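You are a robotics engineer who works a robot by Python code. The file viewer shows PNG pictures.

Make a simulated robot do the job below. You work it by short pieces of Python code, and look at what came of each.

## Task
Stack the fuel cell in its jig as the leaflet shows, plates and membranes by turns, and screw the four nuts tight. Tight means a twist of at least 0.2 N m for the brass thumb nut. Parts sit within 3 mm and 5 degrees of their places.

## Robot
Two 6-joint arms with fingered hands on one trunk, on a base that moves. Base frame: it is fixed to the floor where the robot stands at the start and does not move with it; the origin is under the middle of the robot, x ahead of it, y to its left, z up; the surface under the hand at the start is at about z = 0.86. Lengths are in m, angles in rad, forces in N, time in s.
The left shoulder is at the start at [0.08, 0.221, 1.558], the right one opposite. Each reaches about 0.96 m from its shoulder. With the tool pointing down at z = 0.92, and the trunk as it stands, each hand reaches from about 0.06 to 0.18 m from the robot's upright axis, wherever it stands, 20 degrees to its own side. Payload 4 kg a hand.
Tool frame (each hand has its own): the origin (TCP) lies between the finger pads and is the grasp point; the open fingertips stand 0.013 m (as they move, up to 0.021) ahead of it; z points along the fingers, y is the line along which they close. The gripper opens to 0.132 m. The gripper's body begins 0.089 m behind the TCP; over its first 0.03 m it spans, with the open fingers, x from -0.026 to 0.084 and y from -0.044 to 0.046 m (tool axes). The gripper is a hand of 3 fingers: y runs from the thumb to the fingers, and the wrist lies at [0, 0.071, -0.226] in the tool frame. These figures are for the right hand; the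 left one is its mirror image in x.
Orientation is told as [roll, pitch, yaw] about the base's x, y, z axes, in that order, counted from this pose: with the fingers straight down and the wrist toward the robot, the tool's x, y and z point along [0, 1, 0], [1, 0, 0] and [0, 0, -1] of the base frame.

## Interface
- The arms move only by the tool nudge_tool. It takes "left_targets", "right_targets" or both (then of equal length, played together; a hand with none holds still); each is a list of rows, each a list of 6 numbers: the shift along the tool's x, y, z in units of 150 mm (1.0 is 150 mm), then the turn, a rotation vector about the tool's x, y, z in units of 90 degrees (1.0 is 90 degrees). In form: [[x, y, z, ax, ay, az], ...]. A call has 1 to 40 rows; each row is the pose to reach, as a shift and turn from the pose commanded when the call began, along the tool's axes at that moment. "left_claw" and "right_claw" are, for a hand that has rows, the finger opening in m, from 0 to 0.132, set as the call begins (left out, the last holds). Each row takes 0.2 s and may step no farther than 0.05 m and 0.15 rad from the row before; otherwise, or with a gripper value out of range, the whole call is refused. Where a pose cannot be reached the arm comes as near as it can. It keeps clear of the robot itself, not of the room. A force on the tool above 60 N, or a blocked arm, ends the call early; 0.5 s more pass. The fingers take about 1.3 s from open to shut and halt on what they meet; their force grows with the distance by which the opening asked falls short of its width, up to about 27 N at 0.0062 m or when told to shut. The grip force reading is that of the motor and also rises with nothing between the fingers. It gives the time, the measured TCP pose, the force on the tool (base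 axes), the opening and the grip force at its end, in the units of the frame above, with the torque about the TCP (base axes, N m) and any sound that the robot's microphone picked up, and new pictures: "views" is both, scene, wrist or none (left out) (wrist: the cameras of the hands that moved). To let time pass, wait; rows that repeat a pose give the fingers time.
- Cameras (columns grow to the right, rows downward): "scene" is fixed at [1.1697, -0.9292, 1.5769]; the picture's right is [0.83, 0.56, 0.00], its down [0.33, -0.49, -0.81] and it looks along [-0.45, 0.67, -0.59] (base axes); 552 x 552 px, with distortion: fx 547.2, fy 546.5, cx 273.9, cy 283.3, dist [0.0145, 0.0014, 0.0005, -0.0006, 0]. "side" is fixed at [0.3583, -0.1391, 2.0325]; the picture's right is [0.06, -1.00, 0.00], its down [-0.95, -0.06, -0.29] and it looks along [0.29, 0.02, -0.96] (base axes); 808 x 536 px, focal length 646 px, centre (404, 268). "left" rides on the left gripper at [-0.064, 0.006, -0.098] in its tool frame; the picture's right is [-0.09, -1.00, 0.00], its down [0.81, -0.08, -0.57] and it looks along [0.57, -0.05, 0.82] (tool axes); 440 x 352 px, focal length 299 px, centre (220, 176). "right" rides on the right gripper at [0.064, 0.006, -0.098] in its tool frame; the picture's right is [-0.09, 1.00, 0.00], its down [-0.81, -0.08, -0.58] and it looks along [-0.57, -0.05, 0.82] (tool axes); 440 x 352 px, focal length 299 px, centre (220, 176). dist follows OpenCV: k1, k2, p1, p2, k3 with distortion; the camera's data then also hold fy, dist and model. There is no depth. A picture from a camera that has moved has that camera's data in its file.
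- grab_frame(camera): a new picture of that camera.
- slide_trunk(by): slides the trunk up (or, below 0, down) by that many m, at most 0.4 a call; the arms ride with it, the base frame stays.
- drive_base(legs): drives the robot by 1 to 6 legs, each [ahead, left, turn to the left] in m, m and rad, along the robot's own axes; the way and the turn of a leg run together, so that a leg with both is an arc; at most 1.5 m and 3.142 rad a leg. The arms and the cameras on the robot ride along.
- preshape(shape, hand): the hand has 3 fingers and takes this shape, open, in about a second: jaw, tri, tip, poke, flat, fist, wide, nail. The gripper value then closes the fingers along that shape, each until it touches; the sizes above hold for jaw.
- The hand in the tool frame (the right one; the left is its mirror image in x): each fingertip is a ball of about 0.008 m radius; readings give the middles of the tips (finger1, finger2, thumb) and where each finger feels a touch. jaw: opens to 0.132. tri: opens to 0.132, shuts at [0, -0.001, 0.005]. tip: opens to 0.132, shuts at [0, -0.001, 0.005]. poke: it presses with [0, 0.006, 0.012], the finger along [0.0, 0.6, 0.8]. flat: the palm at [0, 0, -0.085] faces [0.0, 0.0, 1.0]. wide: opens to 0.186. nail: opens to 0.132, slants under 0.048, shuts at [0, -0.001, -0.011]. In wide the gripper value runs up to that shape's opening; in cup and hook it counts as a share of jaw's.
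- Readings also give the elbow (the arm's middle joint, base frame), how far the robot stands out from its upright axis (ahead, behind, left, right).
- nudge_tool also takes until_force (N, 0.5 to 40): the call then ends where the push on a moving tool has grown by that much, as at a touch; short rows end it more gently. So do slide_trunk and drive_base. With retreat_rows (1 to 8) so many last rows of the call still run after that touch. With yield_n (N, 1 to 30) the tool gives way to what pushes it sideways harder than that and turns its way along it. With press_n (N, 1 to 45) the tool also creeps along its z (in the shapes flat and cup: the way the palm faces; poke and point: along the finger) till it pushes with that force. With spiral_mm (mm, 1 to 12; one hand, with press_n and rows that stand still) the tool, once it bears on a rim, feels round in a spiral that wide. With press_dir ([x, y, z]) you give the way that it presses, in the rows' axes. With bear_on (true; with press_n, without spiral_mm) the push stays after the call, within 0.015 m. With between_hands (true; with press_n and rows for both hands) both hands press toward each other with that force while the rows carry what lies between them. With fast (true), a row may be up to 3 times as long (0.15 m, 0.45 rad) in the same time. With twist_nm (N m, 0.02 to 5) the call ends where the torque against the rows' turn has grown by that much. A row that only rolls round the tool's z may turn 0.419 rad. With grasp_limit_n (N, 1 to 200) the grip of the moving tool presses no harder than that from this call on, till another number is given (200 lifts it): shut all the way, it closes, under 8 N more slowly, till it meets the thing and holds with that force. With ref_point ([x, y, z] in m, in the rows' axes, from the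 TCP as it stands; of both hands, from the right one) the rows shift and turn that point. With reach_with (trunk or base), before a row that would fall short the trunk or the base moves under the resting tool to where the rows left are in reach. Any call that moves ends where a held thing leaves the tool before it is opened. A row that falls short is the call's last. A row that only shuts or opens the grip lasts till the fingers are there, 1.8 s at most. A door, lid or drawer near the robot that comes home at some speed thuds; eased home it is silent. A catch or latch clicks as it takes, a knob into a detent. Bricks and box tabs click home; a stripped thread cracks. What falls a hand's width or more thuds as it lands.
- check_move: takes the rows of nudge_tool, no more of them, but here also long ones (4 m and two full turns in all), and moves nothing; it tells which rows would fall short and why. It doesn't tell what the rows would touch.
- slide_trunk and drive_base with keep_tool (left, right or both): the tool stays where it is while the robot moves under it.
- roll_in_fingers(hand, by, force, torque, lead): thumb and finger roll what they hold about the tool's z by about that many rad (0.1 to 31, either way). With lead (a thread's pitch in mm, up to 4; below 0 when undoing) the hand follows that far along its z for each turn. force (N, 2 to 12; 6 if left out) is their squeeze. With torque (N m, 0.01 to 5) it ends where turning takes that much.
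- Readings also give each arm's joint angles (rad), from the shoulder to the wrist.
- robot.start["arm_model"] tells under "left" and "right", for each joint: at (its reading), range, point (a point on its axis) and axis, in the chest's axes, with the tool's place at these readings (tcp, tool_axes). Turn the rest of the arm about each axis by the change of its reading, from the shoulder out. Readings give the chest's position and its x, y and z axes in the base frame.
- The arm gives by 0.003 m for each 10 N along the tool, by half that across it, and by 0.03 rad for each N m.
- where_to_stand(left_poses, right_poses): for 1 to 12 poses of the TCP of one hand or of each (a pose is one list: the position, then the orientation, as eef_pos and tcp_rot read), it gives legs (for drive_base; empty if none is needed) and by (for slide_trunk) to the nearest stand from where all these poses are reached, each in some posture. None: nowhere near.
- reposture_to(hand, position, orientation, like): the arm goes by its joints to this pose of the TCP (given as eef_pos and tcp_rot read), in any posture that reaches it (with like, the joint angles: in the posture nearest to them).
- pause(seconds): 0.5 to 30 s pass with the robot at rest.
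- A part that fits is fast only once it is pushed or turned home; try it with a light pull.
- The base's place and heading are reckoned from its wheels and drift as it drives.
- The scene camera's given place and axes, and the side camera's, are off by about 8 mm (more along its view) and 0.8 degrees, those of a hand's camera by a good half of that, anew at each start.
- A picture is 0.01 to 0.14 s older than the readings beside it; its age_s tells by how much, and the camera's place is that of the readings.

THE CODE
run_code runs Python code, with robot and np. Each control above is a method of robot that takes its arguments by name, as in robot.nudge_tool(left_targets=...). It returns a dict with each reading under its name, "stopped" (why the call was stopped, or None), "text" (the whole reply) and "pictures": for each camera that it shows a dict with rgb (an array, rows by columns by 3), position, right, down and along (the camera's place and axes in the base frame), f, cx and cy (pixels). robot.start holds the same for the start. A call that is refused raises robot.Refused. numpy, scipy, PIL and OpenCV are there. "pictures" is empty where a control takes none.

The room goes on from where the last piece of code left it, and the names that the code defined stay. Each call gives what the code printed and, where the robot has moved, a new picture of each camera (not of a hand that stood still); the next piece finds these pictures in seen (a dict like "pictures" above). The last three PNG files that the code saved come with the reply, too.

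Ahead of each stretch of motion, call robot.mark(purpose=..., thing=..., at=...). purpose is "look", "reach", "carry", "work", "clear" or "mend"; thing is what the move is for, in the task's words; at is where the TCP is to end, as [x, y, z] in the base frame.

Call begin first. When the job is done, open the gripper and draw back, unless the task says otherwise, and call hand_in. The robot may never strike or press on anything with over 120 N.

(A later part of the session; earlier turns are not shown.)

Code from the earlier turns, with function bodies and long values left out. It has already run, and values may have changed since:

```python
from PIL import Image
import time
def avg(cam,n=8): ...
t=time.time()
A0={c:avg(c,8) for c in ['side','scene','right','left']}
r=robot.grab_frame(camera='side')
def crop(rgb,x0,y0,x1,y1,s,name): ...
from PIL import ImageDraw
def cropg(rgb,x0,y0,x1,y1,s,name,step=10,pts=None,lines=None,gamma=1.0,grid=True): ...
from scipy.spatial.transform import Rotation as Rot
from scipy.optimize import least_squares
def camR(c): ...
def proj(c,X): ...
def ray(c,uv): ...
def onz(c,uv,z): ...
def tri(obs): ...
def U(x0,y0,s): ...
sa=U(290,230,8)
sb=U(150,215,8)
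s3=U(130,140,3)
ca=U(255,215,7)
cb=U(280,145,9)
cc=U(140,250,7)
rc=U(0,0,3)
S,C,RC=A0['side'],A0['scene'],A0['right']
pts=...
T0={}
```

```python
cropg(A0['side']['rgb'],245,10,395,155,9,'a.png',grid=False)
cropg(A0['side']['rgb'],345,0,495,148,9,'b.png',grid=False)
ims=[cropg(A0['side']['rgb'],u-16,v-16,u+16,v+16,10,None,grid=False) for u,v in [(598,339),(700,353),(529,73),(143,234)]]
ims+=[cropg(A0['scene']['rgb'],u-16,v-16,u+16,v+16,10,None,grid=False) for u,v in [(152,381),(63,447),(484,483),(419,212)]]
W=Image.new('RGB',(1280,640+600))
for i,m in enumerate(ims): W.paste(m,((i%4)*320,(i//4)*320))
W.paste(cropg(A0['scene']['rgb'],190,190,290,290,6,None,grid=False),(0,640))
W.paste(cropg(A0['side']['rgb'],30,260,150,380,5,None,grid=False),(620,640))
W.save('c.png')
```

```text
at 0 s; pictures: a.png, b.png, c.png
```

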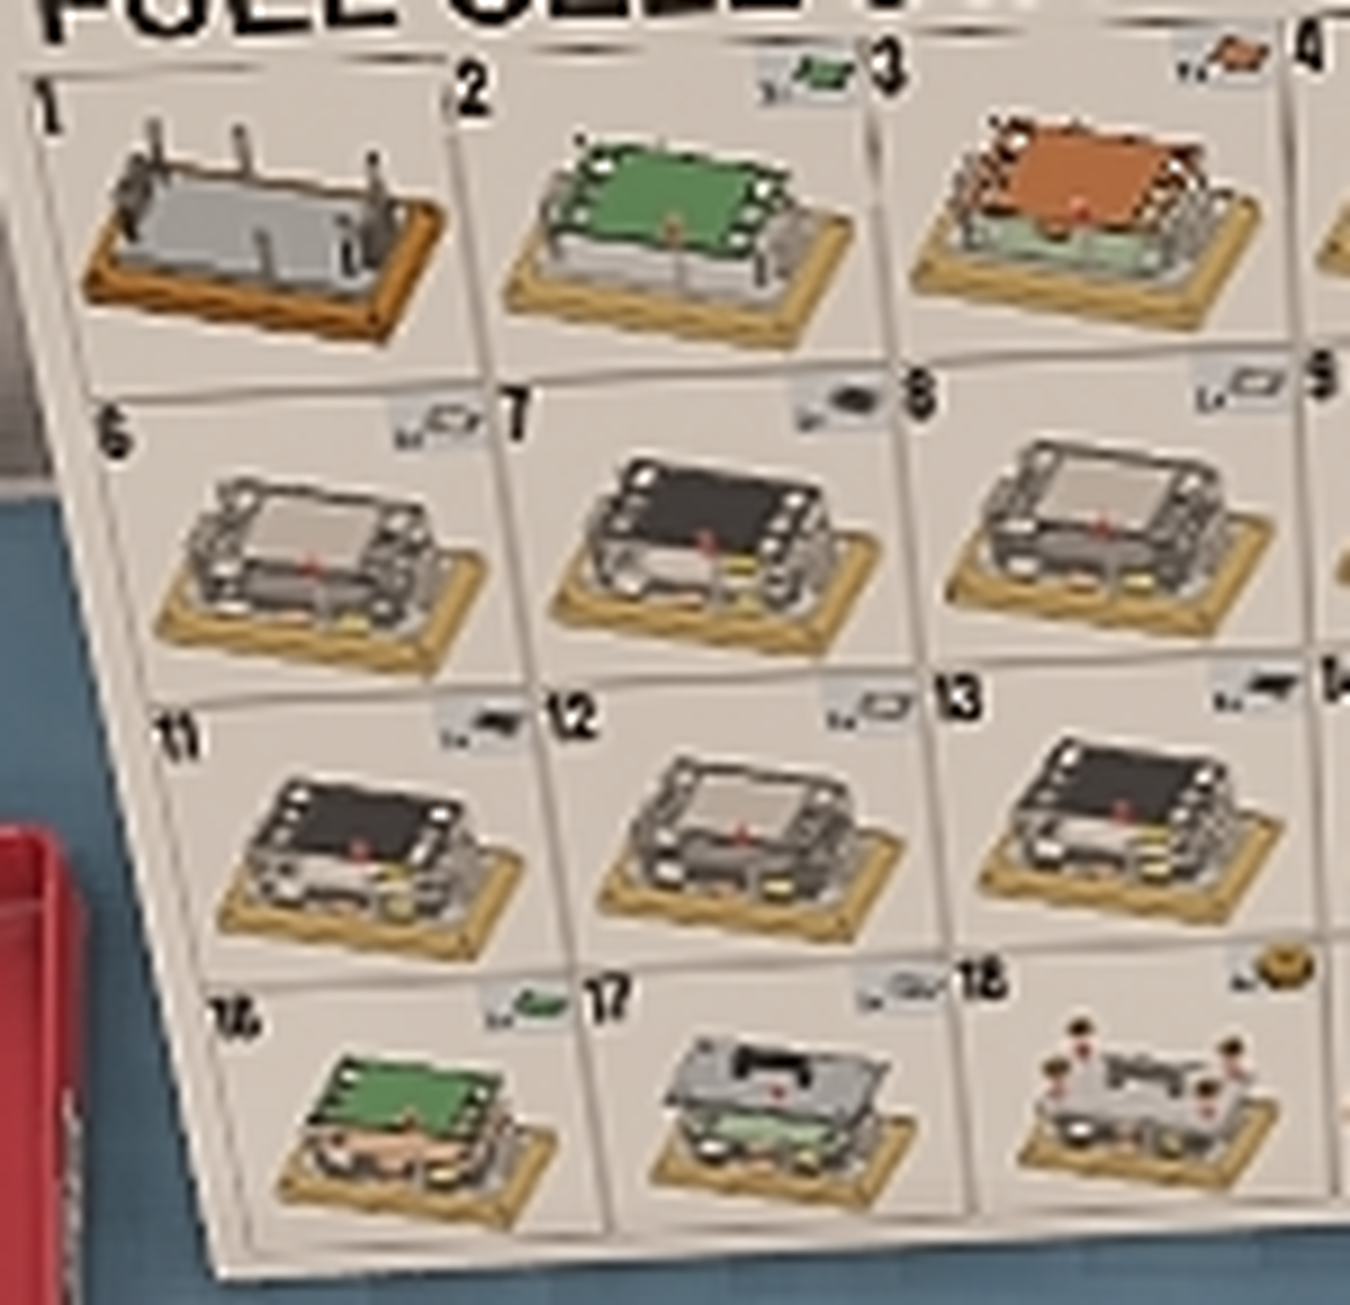

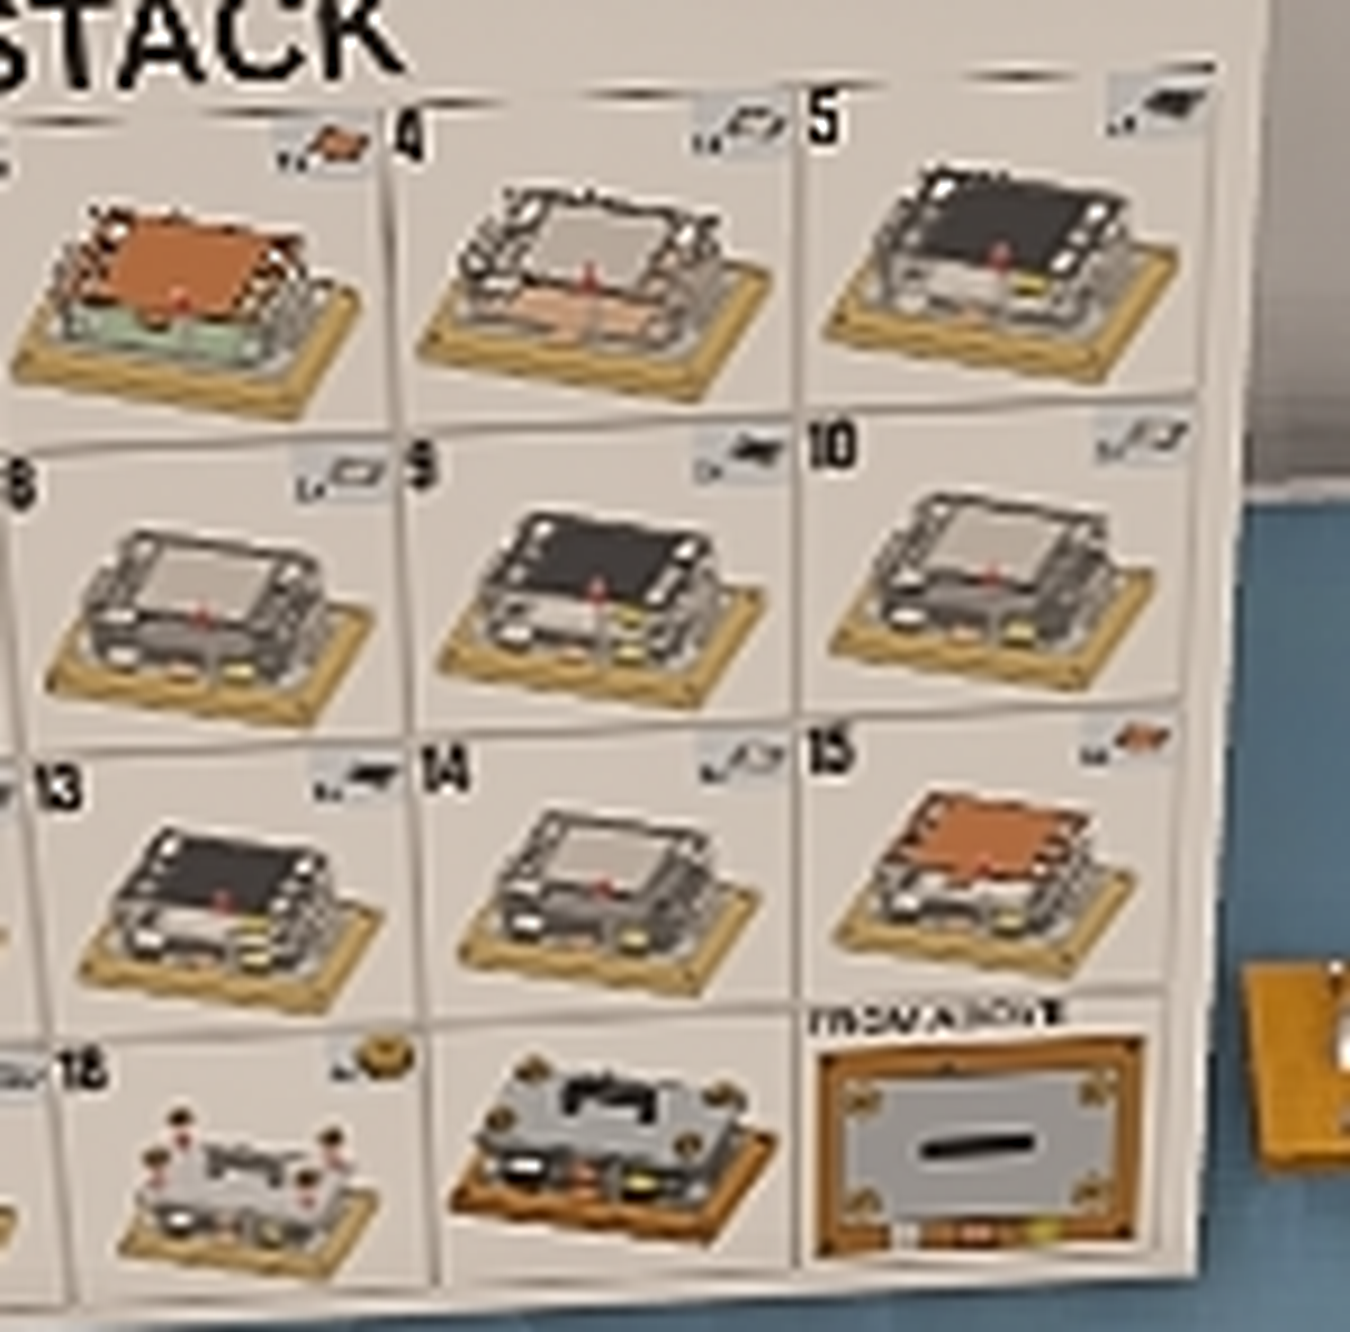

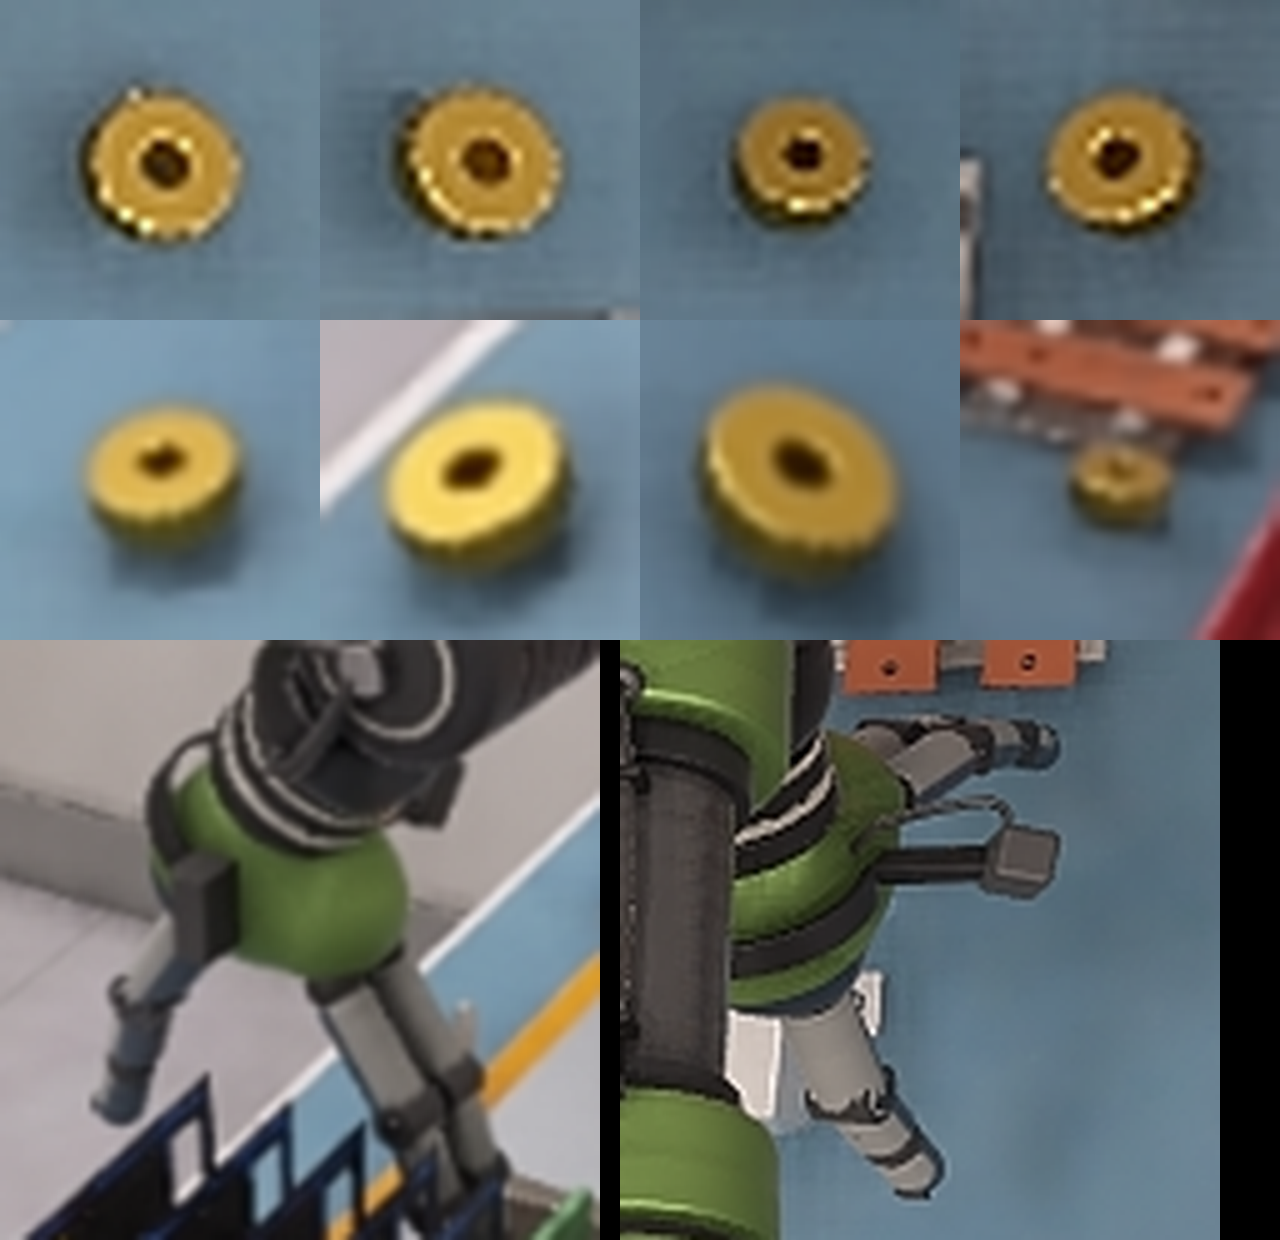

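```python
AM=robot.start['arm_model']
R0=np.array([[0,1,0],[1,0,0],[0,0,-1.]]).T
def Rrpy(r): return Rot.from_euler('xyz',r).as_matrix()@R0
def rpyR(R): return Rot.from_matrix(R@R0.T).as_euler('xyz')
def rv(v): return Rot.from_rotvec(v).as_matrix()
def rlog(R): return Rot.from_matrix(R).as_rotvec()
ST={k:v for k,v in robot.start.items() if k not in('pictures','arm_model')}
def chest(): return np.array(ST['chest position']),np.array(ST['chest axes']).T
def fk(h,q,ch=None,allp=False):
    m=AM[h]; R=np.eye(3); t=np.zeros(3); P=[]
    for i in range(7):
        p=np.array(m['point'][i]); a=np.array(m['axis'][i]); P.append(R@p+t)
        if np.linalg.norm(a)<.5: continue
        Ri=rv(a/np.linalg.norm(a)*(q[i]-m['at'][i])); t=t+R@(p-Ri@p); R=R@Ri
    cp,cR=ch or chest()
    Rt=np.array(m['tool_axes']).T; u,_,vt=np.linalg.svd(Rt); Rt=u@vt
    pos=cp+cR@(R@np.array(m['tcp'])+t); Rr=cR@R@Rt
    if allp: return pos,Rr,[cp+cR@p for p in P]
    return pos,Rr
IDX=[0,1,3,4,5,6]
def ik(h,pos,R,q0,ch=None,lim=True):
    rg=np.array(AM[h]['range'])[IDX]
    def f(x):
        q=np.zeros(7); q[IDX]=x; p,Rr=fk(h,q,ch); return np.r_[p-pos,0.2*rlog(Rr@R.T)]
    x0=np.clip(np.array(q0)[IDX],rg[:,0]+1e-4,rg[:,1]-1e-4)
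    s=least_squares(f,x0,bounds=(rg[:,0],rg[:,1]) if lim else (-np.inf,np.inf),xtol=1e-6,ftol=1e-8)
    q=np.zeros(7); q[IDX]=s.x; return q,np.linalg.norm(s.fun)
for h in ['left','right']: print(fk(h,ST[h+'_joint angles'],allp=True))
cp,cR=chest()
for h,y in [('right',-0.39),('right',-0.32),('left',0.245),('left',0.19)]:
  for x in [0.53,0.62,0.70,0.76]:
    for z in [0.985,1.04]:
      o=[]
      for yaw in [0.108,0.108+np.pi]:
        q0=list(ST[h+'_joint angles'])
        if yaw>1: q0=[0,0.3,0,1.2,0,-1.0,2.9]
        q,e=ik(h,np.array([x,y,z]),Rrpy([0,0,yaw]),q0,lim=False); o.append((np.round(q[IDX],2),round(e,4)))
      print(h,x,y,z,o)
```

```text
(array([0.5655, 0.4   , 0.9442]), array([[-0.0019,  1.    ,  0.0019],
       [ 1.    ,  0.0019,  0.0011],
       [ 0.0011,  0.0019, -1.    ]]), [array([0.0803, 0.2213, 1.6614]), array([0.0803, 0.2213, 1.5578]), array([0.1456, 0.2422, 1.4687]), array([0.3266, 0.3005, 1.2839]), array([0.42  , 0.3305, 1.2223]), array([0.6358, 0.3999, 1.17  ]), array([0.5909, 0.3998, 1.1163])])
(array([ 0.5976, -0.2204,  0.9445]), array([[ 0.    ,  1.    ,  0.0032],
       [ 1.    ,  0.    , -0.0001],
       [-0.0001,  0.0032, -1.    ]]), [array([ 0.0803, -0.2203,  1.6615]), array([ 0.0803, -0.2204,  1.5578]), array([ 0.1507, -0.2204,  1.4701]), array([ 0.3448, -0.2204,  1.2894]), array([ 0.4418, -0.2204,  1.2262]), array([ 0.6676, -0.2204,  1.1703]), array([ 0.6229, -0.2204,  1.1165])])
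right 0.53 -0.39 0.985 [(array([ 0.3 ,  0.46,  1.13, -0.33, -2.23, -0.53]), np.float64(0.0)), (array([ 0.44,  0.1 ,  1.65,  0.37, -1.15,  2.55]), np.float64(0.0))]
right 0.53 -0.39 1.04 [(array([ 0.3 ,  0.46,  1.29, -0.38, -2.38, -0.6 ]), np.float64(0.0)), (array([ 0.44,  0.12,  1.78,  0.35, -1.3 ,  2.61]), np.float64(0.0))]
right 0.62 -0.39 0.985 [(array([ 0.26,  0.93,  0.29, -0.24, -1.88, -0.36]), np.float64(0.0)), (array([ 0.36,  0.33,  1.34,  0.34, -1.05,  2.6 ]), np.float64(0.0))]
right 0.62 -0.39 1.04 [(array([ 0.26,  0.78,  0.74, -0.28, -2.17, -0.45]), np.float64(0.0)), (array([ 0.36,  0.34,  1.48,  0.32, -1.2 ,  2.65]), np.float64(0.0))]
right 0.7 -0.39 0.985 [(array([ 0.23,  1.  ,  0.21, -0.22, -1.71, -0.31]), np.float64(0.045)), (array([ 0.31,  0.58,  0.94,  0.34, -0.9 ,  2.59]), np.float64(0.0))]
right 0.7 -0.39 1.04 [(array([ 0.23,  1.07,  0.21, -0.23, -1.83, -0.33]), np.float64(0.0298)), (array([ 0.31,  0.57,  1.13,  0.31, -1.06,  2.66]), np.float64(0.0))]
right 0.76 -0.39 0.985 [(array([ 0.22,  1.02,  0.21, -0.21, -1.61, -0.29]), np.float64(0.0805)), (array([ 0.28,  0.97,  0.21,  0.47, -0.56,  2.43]), np.float64(0.0019))]
right 0.76 -0.39 1.04 [(array([ 0.21,  1.09,  0.21, -0.21, -1.72, -0.31]), np.float64(0.0656)), (array([ 0.28,  0.8 ,  0.71,  0.32, -0.88,  2.62]), np.float64(0.0))]
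right 0.53 -0.32 0.985 [(array([ 0.18,  0.41,  1.22, -0.24, -2.29, -0.38]), np.float64(0.0)), (array([ 0.28,  0.04,  1.72,  0.27, -1.11,  2.72]), np.float64(0.0))]
right 0.53 -0.32 1.04 [(array([ 0.18,  0.41,  1.37, -0.28, -2.44, -0.44]), np.float64(0.0)), (array([ 0.28,  0.06,  1.86,  0.26, -1.26,  2.76]), np.float64(0.0))]
right 0.62 -0.32 0.985 [(array([ 0.15,  0.78,  0.59, -0.18, -2.04, -0.28]), np.float64(0.0)), (array([ 0.22,  0.27,  1.42,  0.25, -1.03,  2.76]), np.float64(0.0))]
right 0.62 -0.32 1.04 [(array([ 0.15,  0.72,  0.87, -0.21, -2.25, -0.33]), np.float64(0.0)), (array([ 0.22,  0.29,  1.56,  0.23, -1.19,  2.8 ]), np.float64(0.0))]
right 0.7 -0.32 0.985 [(array([ 0.13,  1.  ,  0.21, -0.16, -1.75, -0.22]), np.float64(0.0375)), (array([ 0.19,  0.52,  1.05,  0.24, -0.9 ,  2.76]), np.float64(0.0))]
right 0.7 -0.32 1.04 [(array([ 0.13,  1.07,  0.21, -0.16, -1.88, -0.24]), np.float64(0.0221)), (array([ 0.19,  0.51,  1.22,  0.22, -1.06,  2.8 ]), np.float64(0.0))]
right 0.76 -0.32 0.985 [(array([ 0.12,  1.02,  0.21, -0.15, -1.64, -0.21]), np.float64(0.0733)), (array([ 0.17,  0.79,  0.57,  0.28, -0.7 ,  2.7 ]), np.float64(0.0))]
right 0.76 -0.32 1.04 [(array([ 0.12,  1.09,  0.21, -0.15, -1.76, -0.22]), np.float64(0.0583)), (array([ 0.17,  0.72,  0.85,  0.23, -0.91,  2.78]), np.float64(0.0))]
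left 0.53 0.245 0.985 [(array([ 0.06,  0.39,  1.25,  0.04, -2.34,  0.07]), np.float64(0.0)), (array([ 0.04, -0.  ,  1.77, -0.05, -1.07,  3.21]), np.float64(0.0))]
left 0.53 0.245 1.04 [(array([ 0.06,  0.39,  1.4 ,  0.05, -2.49,  0.08]), np.float64(0.0)), (array([ 0.04,  0.02,  1.9 , -0.04, -1.22,  3.21]), np.float64(0.0))]
left 0.62 0.245 0.985 [(array([ 0.05,  0.74,  0.66,  0.04, -2.1 ,  0.06]), np.float64(0.0)), (array([ 0.03,  0.24,  1.47, -0.06, -1.01,  3.23]), np.float64(0.0))]
left 0.62 0.245 1.04 [(array([ 0.05,  0.69,  0.91,  0.05, -2.3 ,  0.08]), np.float64(0.0)), (array([ 0.03,  0.25,  1.61, -0.05, -1.16,  3.22]), np.float64(0.0))]
left 0.7 0.245 0.985 [(array([ 0.05,  0.99,  0.21,  0.04, -1.78,  0.06]), np.float64(0.0342)), (array([ 0.03,  0.48,  1.11, -0.06, -0.89,  3.24]), np.float64(0.0))]
left 0.7 0.245 1.04 [(array([ 0.05,  1.07,  0.21,  0.04, -1.9 ,  0.06]), np.float64(0.0188)), (array([ 0.03,  0.48,  1.27, -0.06, -1.05,  3.23]), np.float64(0.0))]
left 0.76 0.245 0.985 [(array([ 0.04,  1.02,  0.21,  0.04, -1.67,  0.06]), np.float64(0.0701)), (array([ 0.03,  0.73,  0.68, -0.08, -0.71,  3.26]), np.float64(0.0))]
left 0.76 0.245 1.04 [(array([ 0.04,  1.09,  0.21,  0.04, -1.79,  0.06]), np.float64(0.0552)), (array([ 0.03,  0.68,  0.92, -0.07, -0.91,  3.24]), np.float64(0.0))]
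left 0.53 0.19 0.985 [(array([-0.05,  0.39,  1.25,  0.14, -2.33,  0.21]), np.float64(0.0)), (array([-0.1 ,  0.  ,  1.76, -0.15, -1.08,  3.38]), np.float64(0.0))]
left 0.53 0.19 1.04 [(array([-0.05,  0.39,  1.4 ,  0.16, -2.48,  0.25]), np.float64(0.0)), (array([-0.1 ,  0.02,  1.9 , -0.14, -1.24,  3.35]), np.float64(0.0))]
left 0.62 0.19 0.985 [(array([-0.04,  0.73,  0.67,  0.11, -2.09,  0.17]), np.float64(0.0)), (array([-0.08,  0.24,  1.46, -0.14, -1.02,  3.36]), np.float64(0.0))]
left 0.62 0.19 1.04 [(array([-0.04,  0.69,  0.92,  0.13, -2.29,  0.2 ]), np.float64(0.0)), (array([-0.08,  0.26,  1.6 , -0.13, -1.17,  3.34]), np.float64(0.0))]
left 0.7 0.19 0.985 [(array([-0.03,  0.99,  0.21,  0.09, -1.77,  0.13]), np.float64(0.034)), (array([-0.07,  0.48,  1.1 , -0.15, -0.9 ,  3.37]), np.float64(0.0))]
left 0.7 0.19 1.04 [(array([-0.03,  1.07,  0.21,  0.1 , -1.9 ,  0.14]), np.float64(0.0186)), (array([-0.07,  0.48,  1.26, -0.13, -1.06,  3.34]), np.float64(0.0))]
left 0.76 0.19 0.985 [(array([-0.03,  1.02,  0.21,  0.09, -1.66,  0.13]), np.float64(0.0699)), (array([-0.06,  0.74,  0.67, -0.17, -0.72,  3.4 ]), np.float64(0.0))]
left 0.76 0.19 1.04 [(array([-0.03,  1.09,  0.21,  0.09, -1.78,  0.14]), np.float64(0.055)), (array([-0.06,  0.69,  0.91, -0.14, -0.92,  3.36]), np.float64(0.0))]
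at 0 s; pictures: none, as the robot has not moved
```

```python
cropg(A0['left']['rgb'],0,0,440,352,3,'a.png',step=20)
cropg(A0['side']['rgb'],0,180,170,400,6,'b.png')
cropg(A0['side']['rgb'],430,180,620,370,7,'c.png',gamma=0.8)
def tips(h,st=None):
    st=st or ST
    return np.array(st[h+'_eef_pos'])+np.array(st[h+'_fingertips'])@Rrpy(st[h+'_tcp_rot']).T
for h in ['left','right']:
    print(h,tips(h)); 
    for c in ['side','scene',h]: print(c,proj(A0[c],tips(h)).round(1).tolist())
```

```text
left [[0.6435 0.3875 0.9364]
 [0.6435 0.4108 0.937 ]
 [0.4942 0.3989 0.9387]]
side [[116.4, 277.3], [103.2, 276.5], [92.2, 361.0]]
scene [[385.0, 172.3], [388.6, 169.1], [338.9, 157.6]]
left [[29.4, 120.5], [43.9, 172.3], [401.0, 178.5]]
right [[ 0.6746 -0.2098  0.9374]
 [ 0.6738 -0.2333  0.939 ]
 [ 0.5257 -0.2212  0.9396]]
side [[455.2, 280.4], [468.6, 281.4], [458.6, 365.0]]
scene [[270.9, 282.6], [263.7, 287.7], [208.8, 260.7]]
right [[417.4, 120.2], [401.2, 174.4], [42.8, 178.8]]
at 0 s; pictures: a.png, b.png, c.png
```

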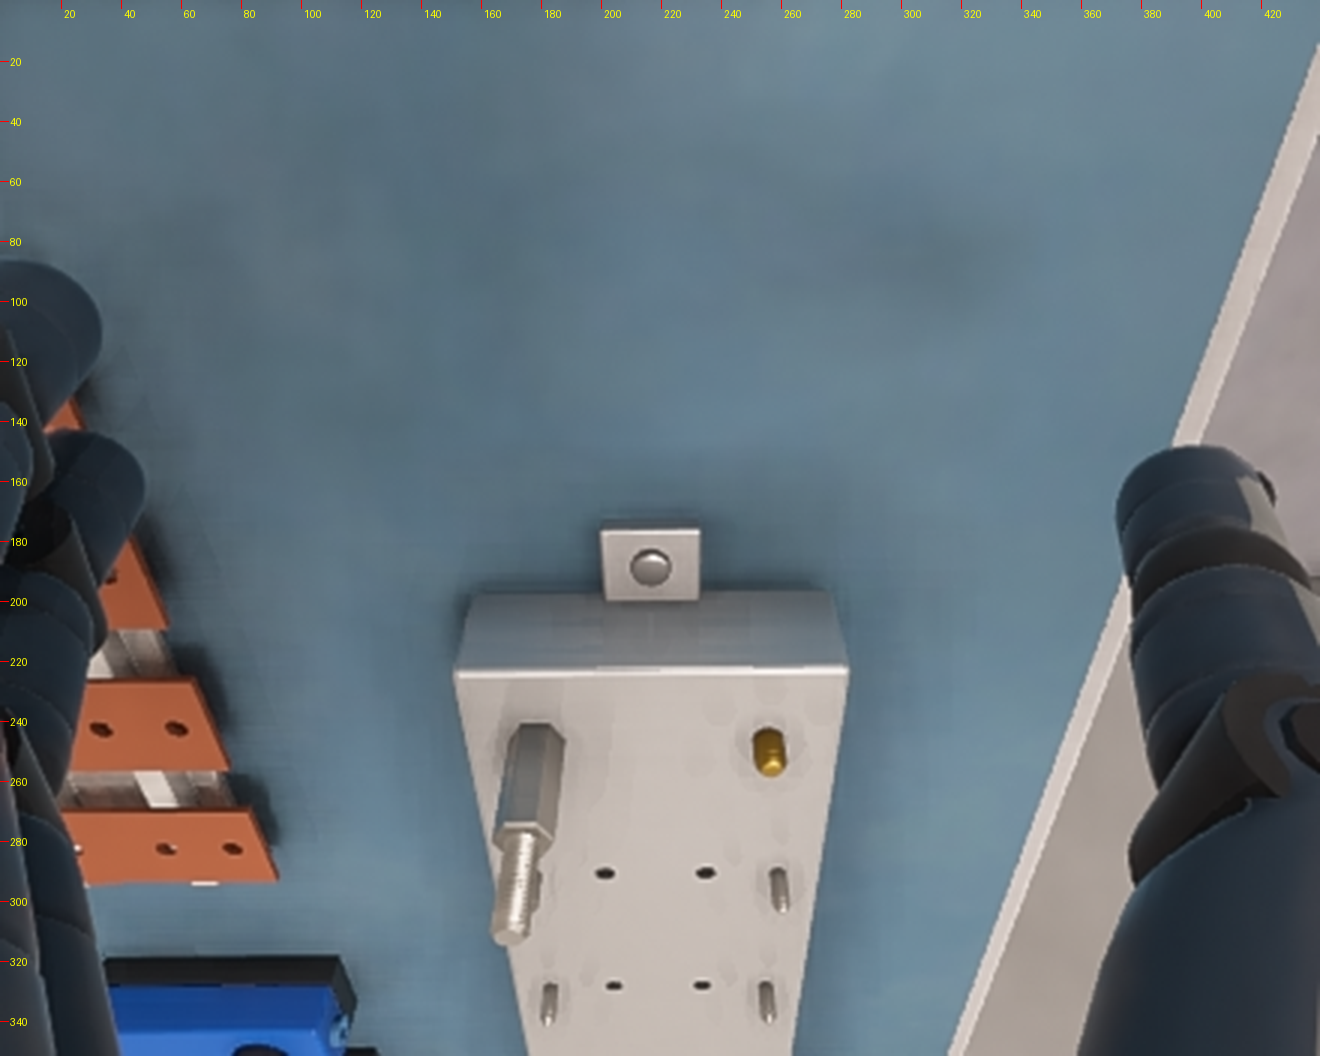

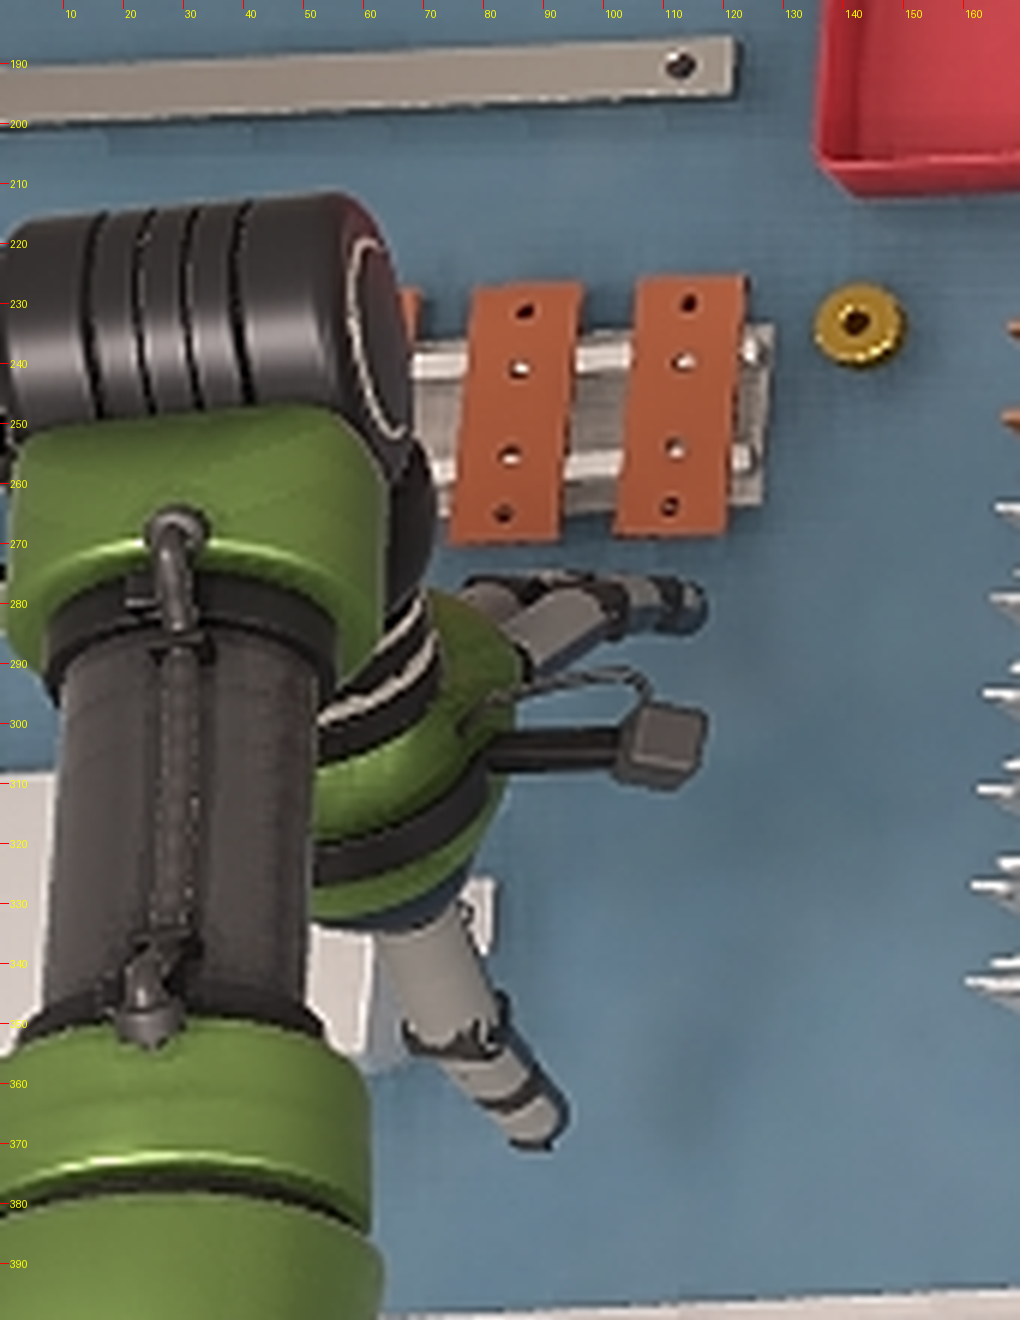

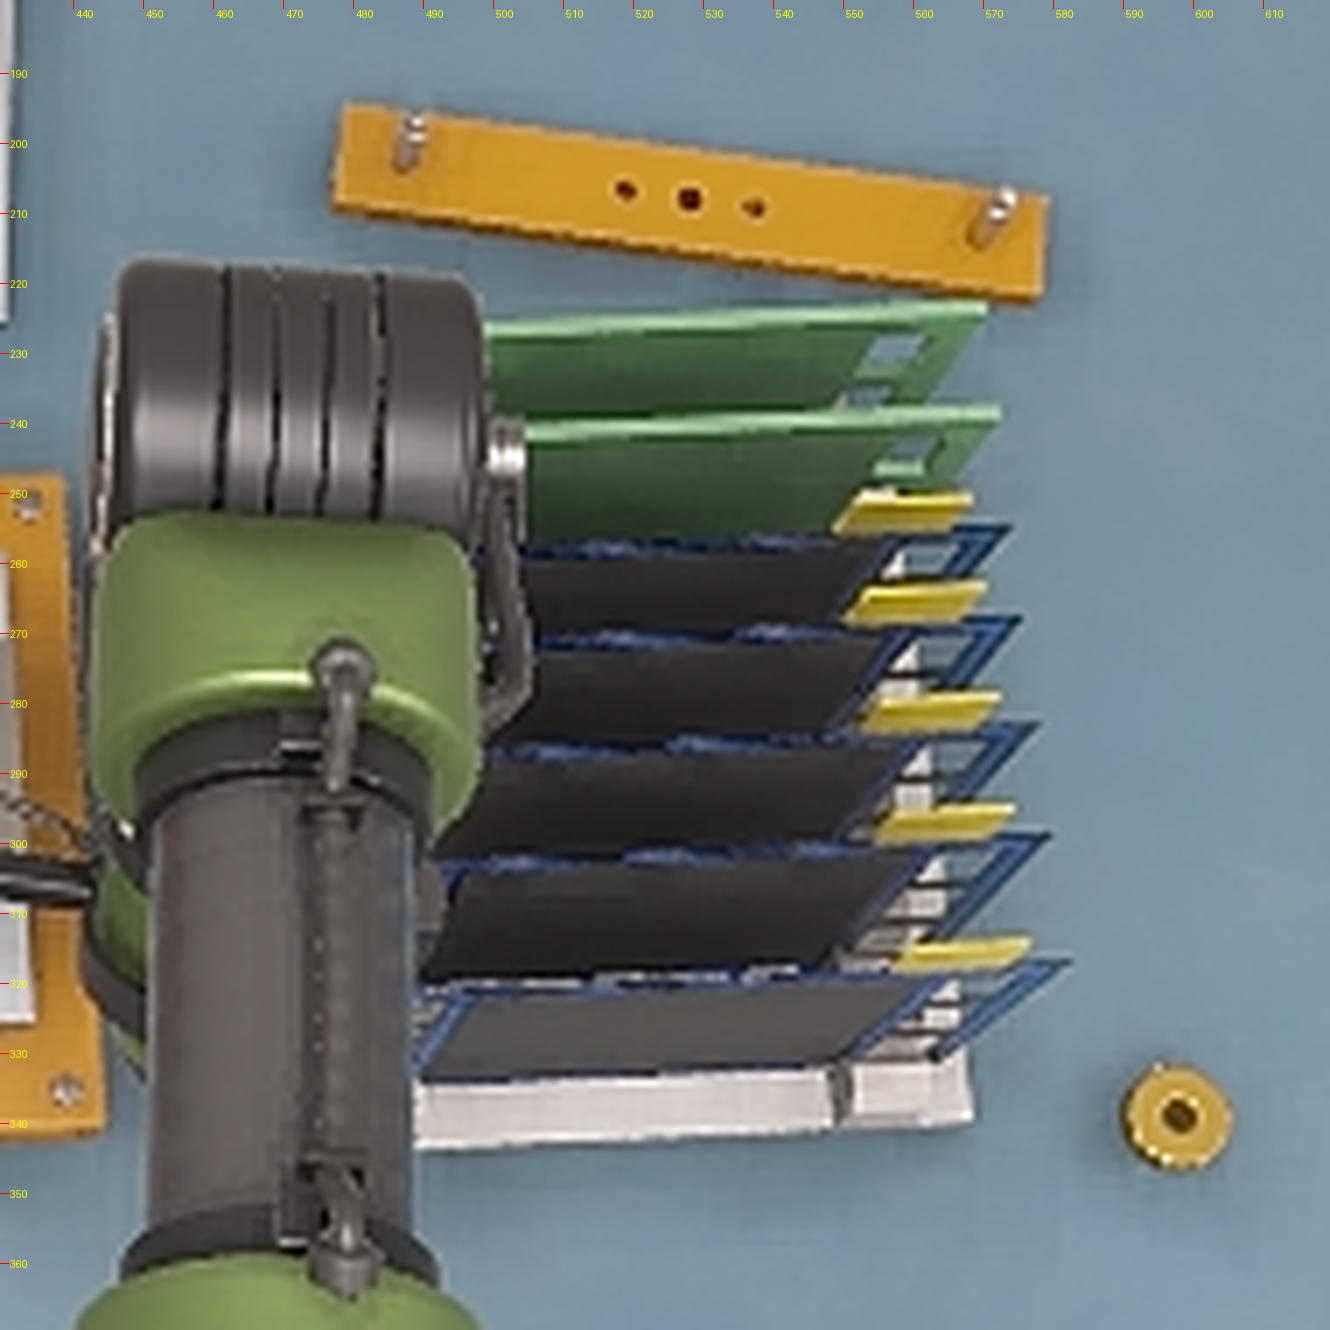

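```python
CN=['side','scene','right','left']
CAL={c:np.zeros(6) for c in CN}
def fix(c,name,cal=None):
    d=(cal or CAL)[name]; R=camR(c); q={k:v for k,v in c.items()}
    q['position']=np.array(c['position'])+R.T@d[:3]; R2=rv(d[3:])@R
    q['right'],q['down'],q['along']=R2; return q
def meta(c): return {k:v for k,v in c.items() if k not in('rgb','fl')}
OBS=[]   # (point name, cam name, cam meta, uv, sigma)
KNOWN={} # point name -> xyz (known), sigma
def ob(n,cn,c,uv,s=0.5): OBS.append((n,cn,meta(c),np.array(uv,float),s))
for k,o in pts.items():
    for c,uv in o:
        cn='side' if c is S else 'scene' if c is C else 'right'
        ob(k,cn,c,uv,0.5 if cn!='right' else 1.0)
LC=A0['left']; sl=U(0,180,6); sr=U(430,180,7)
ob('rodNRt','right',RC,rc(915,76),1); ob('rodNRt','side',S,sa(1088,635),1.5)
ob('nut3','side',S,(684+(485-320)/10,337+162/10)); ob('nut3','scene',C,(47+(471-320)/10,431+(469-320)/10))
ob('nut4','side',S,(513+(803-640)/10,57+154/10)); ob('nut4','scene',C,(468+(802-640)/10,467+(464-320)/10))
ob('rackRNR','side',S,sr(972,1118)); ob('rackRNR','scene',C,cc(221,798))
ob('bar1','side',S,sr(690,199)); ob('bar1','scene',C,cc(1184,1024))
ob('m1topL','scene',C,cc(592,88)); ob('m1botL','right',RC,rc(692,458),1)
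ob('fixcorner','left',LC,rc(848,668),1); ob('fixcorner','side',S,sl(364,1052),1); ob('fixcorner','scene',C,cb(692,243),0.7)
ob('fixtabF','left',LC,rc(601,531),1); ob('fixtabF','side',S,sl(494,880),0.7)
ob('fixtabN','left',LC,rc(700,531),1); ob('fixtabN','side',S,sl(491,952),0.7)
ob('knob','left',LC,rc(771,765),1.5); ob('knob','scene',C,cb(765,203),0.7)
ob('strip4','left',LC,rc(233,849),1); ob('strip4','scene',C,cb(1258,289),0.5)
ob('strip3','left',LC,rc(177,729),1); ob('strip3','scene',C,cb(1213,347),0.5)
ob('strip1','side',S,sl(671,507)); ob('strip1','scene',C,cb(1119,477),0.5)
tl,tr=tips('left'),tips('right')
for n,p in zip(['Lf1','Lf2','Lt','Rf1','Rf2','Rt'],list(tl)+list(tr)): KNOWN[n]=(p,0.0005)
ob('Lf1','left',LC,rc(15,340),5); ob('Lf2','left',LC,rc(78,492),3); ob('Lt','left',LC,rc(1196,512),3)
ob('Rf1','right',RC,rc(1245,385),3); ob('Rf2','right',RC,rc(1200,527),3); ob('Rt','right',RC,rc(193,545),3)
ob('Lt','side',S,sl(538,1120),1); ob('Lf1','side',S,sl(680,608),1); ob('Lt','scene',C,cb(520,178),1); ob('Rt','scene',C,cc(490,116),1)
SAMEZ=[['boltNL','boltFL','boltFR','boltNR'],['bpFR','bpFL','bpNR'],['ehFL','ehFR','ehNL','ehNR'],['nut1','nut2','nut3','nut4'],['rackLNR','rackLFR','rackRNR'],['rodNLt','rodFLt','rodFRt','rodNRt'],['cu2topR','cu2topL','cu1topR','p1topR','p1topL','m1topR','g2topR','g1topR'],['strip1','strip3','strip4']]
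def BA(verbose=True,extra=None):
    global CAL,PT
    cnt={}
    for o in OBS: cnt.setdefault(o[0],[]).append(o)
    names=[n for n in cnt if len(cnt[n])>1 or n in KNOWN]
    X0=[KNOWN[n][0] if n in KNOWN else tri([(fix(o[2],o[1]),o[3]) for o in cnt[n]])[0] for n in names]
    ix={n:i for i,n in enumerate(names)}
    O=[o for o in OBS if o[0] in ix]
    groups={}
    for j,o in enumerate(O): groups.setdefault((o[1],tuple(np.round(o[2]['position'],5)),tuple(np.round(o[2]['along'],5))),[]).append(j)
    def f(x,det=False):
        cal={c:x[6*i:6*i+6] for i,c in enumerate(CN)}; P=x[24:].reshape(-1,3); r=[]; E=np.zeros((len(O),2))
        for g,js in groups.items():
            E[js]=proj(fix(O[js[0]][2],g[0],cal),P[[ix[O[j][0]] for j in js]])-np.array([O[j][3] for j in js])
        if det: return E
        r.append((E/np.array([o[4] for o in O])[:,None]).ravel())
        for c in CN:
            k=1 if c in('side','scene') else 0.55
            r.append(cal[c]/(k*np.array([.006,.006,.010,.010,.010,.010])))
        for n in names:
            if n in KNOWN: r.append((P[ix[n]]-KNOWN[n][0])/KNOWN[n][1])
        for g in SAMEZ:
            z=P[[ix[n] for n in g if n in ix],2]; r.append((z-z.mean())/0.0004)
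        if extra: r.append(extra({n:P[i] for n,i in ix.items()}))
        return np.concatenate(r)
    s=least_squares(f,np.r_[np.concatenate([CAL[c] for c in CN]),np.ravel(X0)],loss='soft_l1',f_scale=2,x_scale=0.01)
    CAL={c:s.x[6*i:6*i+6] for i,c in enumerate(CN)}; PT={n:s.x[24+3*i:27+3*i] for n,i in ix.items()}
    E=f(s.x,True)
    if verbose:
        for c in CN: print(c,CAL[c][:3]*1000,np.degrees(CAL[c][3:]))
        for o,e in zip(O,E):
            if np.abs(e).max()>2*o[4]: print('  big',o[0],o[1],e.round(1))
    return s
s=BA()
for n,p in PT.items(): print(n,p)
```

```text
side [ 3.0229 -5.3381 -2.067 ] [-0.1097 -0.1482 -0.117 ]
scene [  1.5764  -4.3777 -13.8196] [-0.366   0.0972  0.0669]
right [-4.3891 -1.3139 -8.1935] [-0.0641  0.0664 -0.0041]
left [4.0165 2.5781 4.8217] [ 0.186  -0.0021  0.013 ]
  big rodNLt scene [ 1.  -0.7]
  big cu2topR scene [-0.3  1. ]
boltNL [0.5691 0.0343 0.8808]
boltFL [0.7278 0.0509 0.8809]
boltFR [ 0.7523 -0.1778  0.8808]
boltNR [ 0.5931 -0.1952  0.8809]
rodNLb [0.6062 0.0124 0.8937]
rodFRb [ 0.7157 -0.1562  0.8931]
rodNLt [0.6071 0.0129 0.9497]
rodFLt [0.6957 0.0228 0.9498]
rodFRt [ 0.7152 -0.1569  0.9498]
pinFt [ 0.7263 -0.0376  0.9442]
pinNt [ 0.5939 -0.1062  0.9437]
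bpFR [ 0.735  -0.1718  0.8916]
bpFL [0.7123 0.0406 0.8917]
bpNR [ 0.6089 -0.1852  0.8917]
ehFL [0.9129 0.0304 0.8707]
ehFR [ 0.9171 -0.1489  0.8707]
ehNL [0.823  0.0285 0.8707]
ehNR [ 0.827  -0.1509  0.8706]
cu2topR [0.7367 0.1122 0.9964]
cu2topL [0.7178 0.2808 0.9961]
cu2botR [0.7362 0.1131 0.8691]
cu1topR [0.7093 0.1093 0.9962]
cu1botR [0.7095 0.1101 0.8688]
p1topR [0.5485 0.0932 0.9963]
p1topL [0.5298 0.2612 0.9963]
p1tabL [0.5319 0.2469 1.0182]
p1tabR [0.5343 0.2177 1.0206]
rackLNR [0.5337 0.0836 0.8671]
rackLFR [0.7514 0.1066 0.867 ]
nut1 [ 0.605  -0.4842  0.8735]
nut2 [0.7578 0.3799 0.8734]
m1topR [ 0.6154 -0.4232  0.9961]
g2topR [ 0.7779 -0.4062  0.9963]
g1topR [ 0.751  -0.4094  0.9964]
rodNRt [ 0.6253 -0.1663  0.9498]
nut3 [ 0.5906 -0.6683  0.8735]
nut4 [ 1.1594 -0.3576  0.8734]
rackRNR [ 0.6024 -0.4322  0.8671]
bar1 [ 0.8566 -0.3575  0.8689]
fixcorner [0.516  0.4774 0.8897]
fixtabF [0.5744 0.4633 0.863 ]
fixtabN [0.5514 0.457  0.8688]
knob [0.5307 0.5013 0.8989]
strip4 [0.6774 0.5819 0.8747]
strip3 [0.6827 0.53   0.8747]
strip1 [0.6937 0.4265 0.8747]
Lf1 [0.6437 0.3875 0.9365]
Lf2 [0.6435 0.4107 0.937 ]
Lt [0.4941 0.3988 0.9386]
Rf1 [ 0.6746 -0.2098  0.9374]
Rf2 [ 0.6738 -0.2332  0.9389]
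Rt [ 0.5257 -0.2212  0.9396]
at 0 s; pictures: none, as the robot has not moved
```

```python
Sf=fix(S,'side'); 
for uv in [(100,397.5),(380,379.5),(700,367.5)]: print('edge',onz(Sf,uv,0.863))
PSI=0.108; EX=np.array([np.cos(PSI),np.sin(PSI),0]); EY=np.array([-np.sin(PSI),np.cos(PSI),0]); EZ=np.array([0,0,1.])
JC=np.array([0.6608,-0.0719,0])
def Rhand(a,psi=None):  # a: pitch from straight down toward ahead
    psi=PSI if psi is None else psi
    return rv(np.array([-np.sin(psi),np.cos(psi),0])*-a)@Rrpy([0,0,psi+np.pi])
# analytic-ish fast IK: newton with numeric jacobian from FK
def fkJ(h,q,ch):
    m=AM[h]; R=np.eye(3); t=np.zeros(3); P=[];A=[]
    for i in IDX:
        p=np.array(m['point'][i]); a=np.array(m['axis'][i]); a=a/np.linalg.norm(a); P.append(R@p+t); A.append(R@a)
        th=q[i]-m['at'][i]; K=np.array([[0,-a[2],a[1]],[a[2],0,-a[0]],[-a[1],a[0],0]]); Ri=np.eye(3)+np.sin(th)*K+(1-np.cos(th))*K@K
        t=t+R@(p-Ri@p); R=R@Ri
    cp,cR=ch; pos=R@np.array(m['tcp'])+t; Rr=cR@R@RT[h]
    P=np.array(P);A=np.array(A); J=np.r_[cR@np.cross(A,pos-P).T,cR@A.T]
    return cp+cR@pos,Rr,J
RT={}
for h in AM:
    u,_,vt=np.linalg.svd(np.array(AM[h]['tool_axes']).T); RT[h]=u@vt
def ikf(h,pos,R,q0,ch=None,it=40):
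    ch=ch or chest(); q=np.array(q0,float)
    for k in range(it):
        p,Rr,J=fkJ(h,q,ch); e=np.r_[pos-p,0.25*rlog(R@Rr.T)]; J[3:]*=0.25
        if np.linalg.norm(e)<1e-5: break
        dq=J.T@np.linalg.solve(J@J.T+1e-5*np.eye(6),e); n=np.abs(dq).max()
        q[IDX]+=dq*min(1,0.3/n)
    return q,np.linalg.norm(e)
def margin(h,q):
    rg=np.array(AM[h]['range'])[IDX].copy(); rg[2,0]=0.3; x=q[IDX]; return np.minimum(x-rg[:,0],rg[:,1]-x)
picks={'right':[(np.array([0.768,-0.322,0.984]),0.0),(np.array([0.609,-0.366,1.008]),-0.057),(np.array([0.717,-0.354,1.008]),-0.057)],
       'left':[(np.array([0.727,0.196,1.008]),0.0),(np.array([0.533,0.232,1.008]),0.057),(np.array([0.667,0.247,1.008]),0.057)]}
def evalstand(dx,dy,dz,show=False):
    ch=(np.array([0.0057+dx,0.0012+dy,1.5577+dz]),np.eye(3)); worst=9; 
    for h in picks:
        for p,v in picks[h]:
            q=np.array([0,0.4,0,1.3,0.4,-1.2,2.6]) if h=='right' else np.array([0,0.4,0,1.3,-0.4,-1.2,-2.6])
            pl=JC+EX*-0.076+EY*v+EZ*0.915
            way=[(p,0),(p+EZ*0.06,0),(p+EZ*0.15,0.0)]
            a=p+EZ*0.15; b=pl+EZ*0.08
            way+=[(a+(b-a)*t,np.radians(82)*t) for t in np.linspace(0.1,1,10)]+[(pl,np.radians(82))]
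            Q=[]
            for pp,aa in way:
                q,e=ikf(h,pp,Rhand(aa),q,ch); Q.append(q); m=margin(h,q).min() if e<1e-3 else -1-e; worst=min(worst,m)
            if show: print(h,p,'\n',np.array(Q)[[0,2,5,7,9,12,13]][:,IDX].round(2))
    return worst
for dx in [0,0.05,0.1]:
    for dy in [0.1,0.15,0.2]:
        print(dx,dy,[round(evalstand(dx,dy,dz),2) for dz in [-0.1,-0.15,-0.2,-0.25]])
```

```text
edge [0.4487 0.4054 0.863 ]
edge [ 0.5103 -0.0919  0.863 ]
edge [ 0.5664 -0.6701  0.863 ]
0 0.1 [np.float64(-1.06), np.float64(-1.02), np.float64(-0.21), np.float64(-0.23)]
0 0.15 [np.float64(-1.09), np.float64(-1.04), np.float64(-1.01), np.float64(-0.2)]
0 0.2 [np.float64(-1.1), np.float64(-1.08), np.float64(-1.05), np.float64(-1.02)]
0.05 0.1 [np.float64(-1.04), np.float64(-0.24), np.float64(-0.23), np.float64(-0.34)]
0.05 0.15 [np.float64(-1.07), np.float64(-1.03), np.float64(-0.2), np.float64(-0.31)]
0.05 0.2 [np.float64(-1.1), np.float64(-1.07), np.float64(-1.03), np.float64(-0.27)]
0.1 0.1 [np.float64(-1.03), np.float64(-0.26), np.float64(-0.32), np.float64(-0.45)]
0.1 0.15 [np.float64(-1.05), np.float64(-1.02), np.float64(-0.29), np.float64(-0.41)]
0.1 0.2 [np.float64(-1.1), np.float64(-1.05), np.float64(-1.02), np.float64(-0.36)]
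at 0 s; pictures: none, as the robot has not moved
```

```python
evalstand(0.05,0.15,-0.2,True)
```

```text
right [ 0.768 -0.322  0.984] 
 [[ 0.43  0.78  1.16  0.34 -1.34  2.63]
 [ 0.43  0.97  1.26  0.33 -1.61  2.73]
 [ 0.43  0.48  1.91  0.49 -1.36  2.77]
 [ 0.42  0.15  2.13  0.63 -1.    2.67]
 [ 0.36 -0.16  2.19  1.02 -0.56  2.26]
 [ 0.16 -0.42  1.97  2.75 -0.63  0.46]
 [ 0.16 -0.37  1.7   2.84 -0.84  0.35]]
right [ 0.609 -0.366  1.008] 
 [[ 0.64  0.51  1.73  0.45 -1.68  2.58]
 [ 0.64  0.78  1.79  0.49 -1.97  2.73]
 [ 0.66  0.38  2.16  0.68 -1.56  2.74]
 [ 0.65  0.08  2.27  0.83 -1.16  2.58]
 [ 0.59 -0.19  2.24  1.22 -0.75  2.14]
 [ 0.38 -0.36  1.93  2.49 -0.72  0.79]
 [ 0.38 -0.31  1.66  2.61 -0.91  0.62]]
right [ 0.717 -0.354  1.008] 
 [[ 0.51  0.72  1.36  0.38 -1.49  2.6 ]
 [ 0.51  0.94  1.42  0.39 -1.75  2.71]
 [ 0.54  0.49  1.96  0.58 -1.44  2.74]
 [ 0.55  0.17  2.15  0.75 -1.09  2.61]
 [ 0.52 -0.12  2.17  1.16 -0.69  2.18]
 [ 0.38 -0.36  1.93  2.49 -0.72  0.79]
 [ 0.38 -0.31  1.66  2.61 -0.91  0.62]]
left [0.727 0.196 1.008] 
 [[-0.33  0.62  1.53 -0.28 -1.51 -2.77]
 [-0.33  0.86  1.58 -0.28 -1.79 -2.86]
 [-0.61  0.54  1.87 -0.64 -1.43 -2.68]
 [-0.8   0.37  1.85 -1.   -1.17 -2.39]
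 [-0.97  0.3   1.66 -1.5  -1.07 -1.95]
 [-1.14  0.43  1.03 -2.17 -1.36 -1.3 ]
 [-1.14  0.59  0.5  -2.21 -1.57 -1.  ]]
left [0.533 0.232 1.008] 
 [[-0.42  0.2   2.23 -0.33 -1.79 -2.8 ]
 [-0.42  0.57  2.3  -0.41 -2.2  -2.97]
 [-0.73  0.28  2.32 -0.74 -1.64 -2.75]
 [-0.91  0.14  2.18 -1.06 -1.3  -2.44]
 [-1.03  0.1   1.92 -1.49 -1.12 -2.02]
 [-1.1   0.26  1.28 -2.17 -1.28 -1.34]
 [-1.1   0.33  0.93 -2.21 -1.44 -1.11]]
left [0.667 0.247 1.008] 
 [[-0.28  0.46  1.82 -0.24 -1.62 -2.85]
 [-0.28  0.74  1.88 -0.26 -1.94 -2.94]
 [-0.56  0.41  2.1  -0.6  -1.5  -2.77]
 [-0.77  0.23  2.06 -0.95 -1.19 -2.47]
 [-0.94  0.15  1.86 -1.46 -1.05 -2.01]
 [-1.1   0.26  1.28 -2.17 -1.28 -1.34]
 [-1.1   0.33  0.93 -2.21 -1.44 -1.11]]
at 0 s; pictures: none, as the robot has not moved
```

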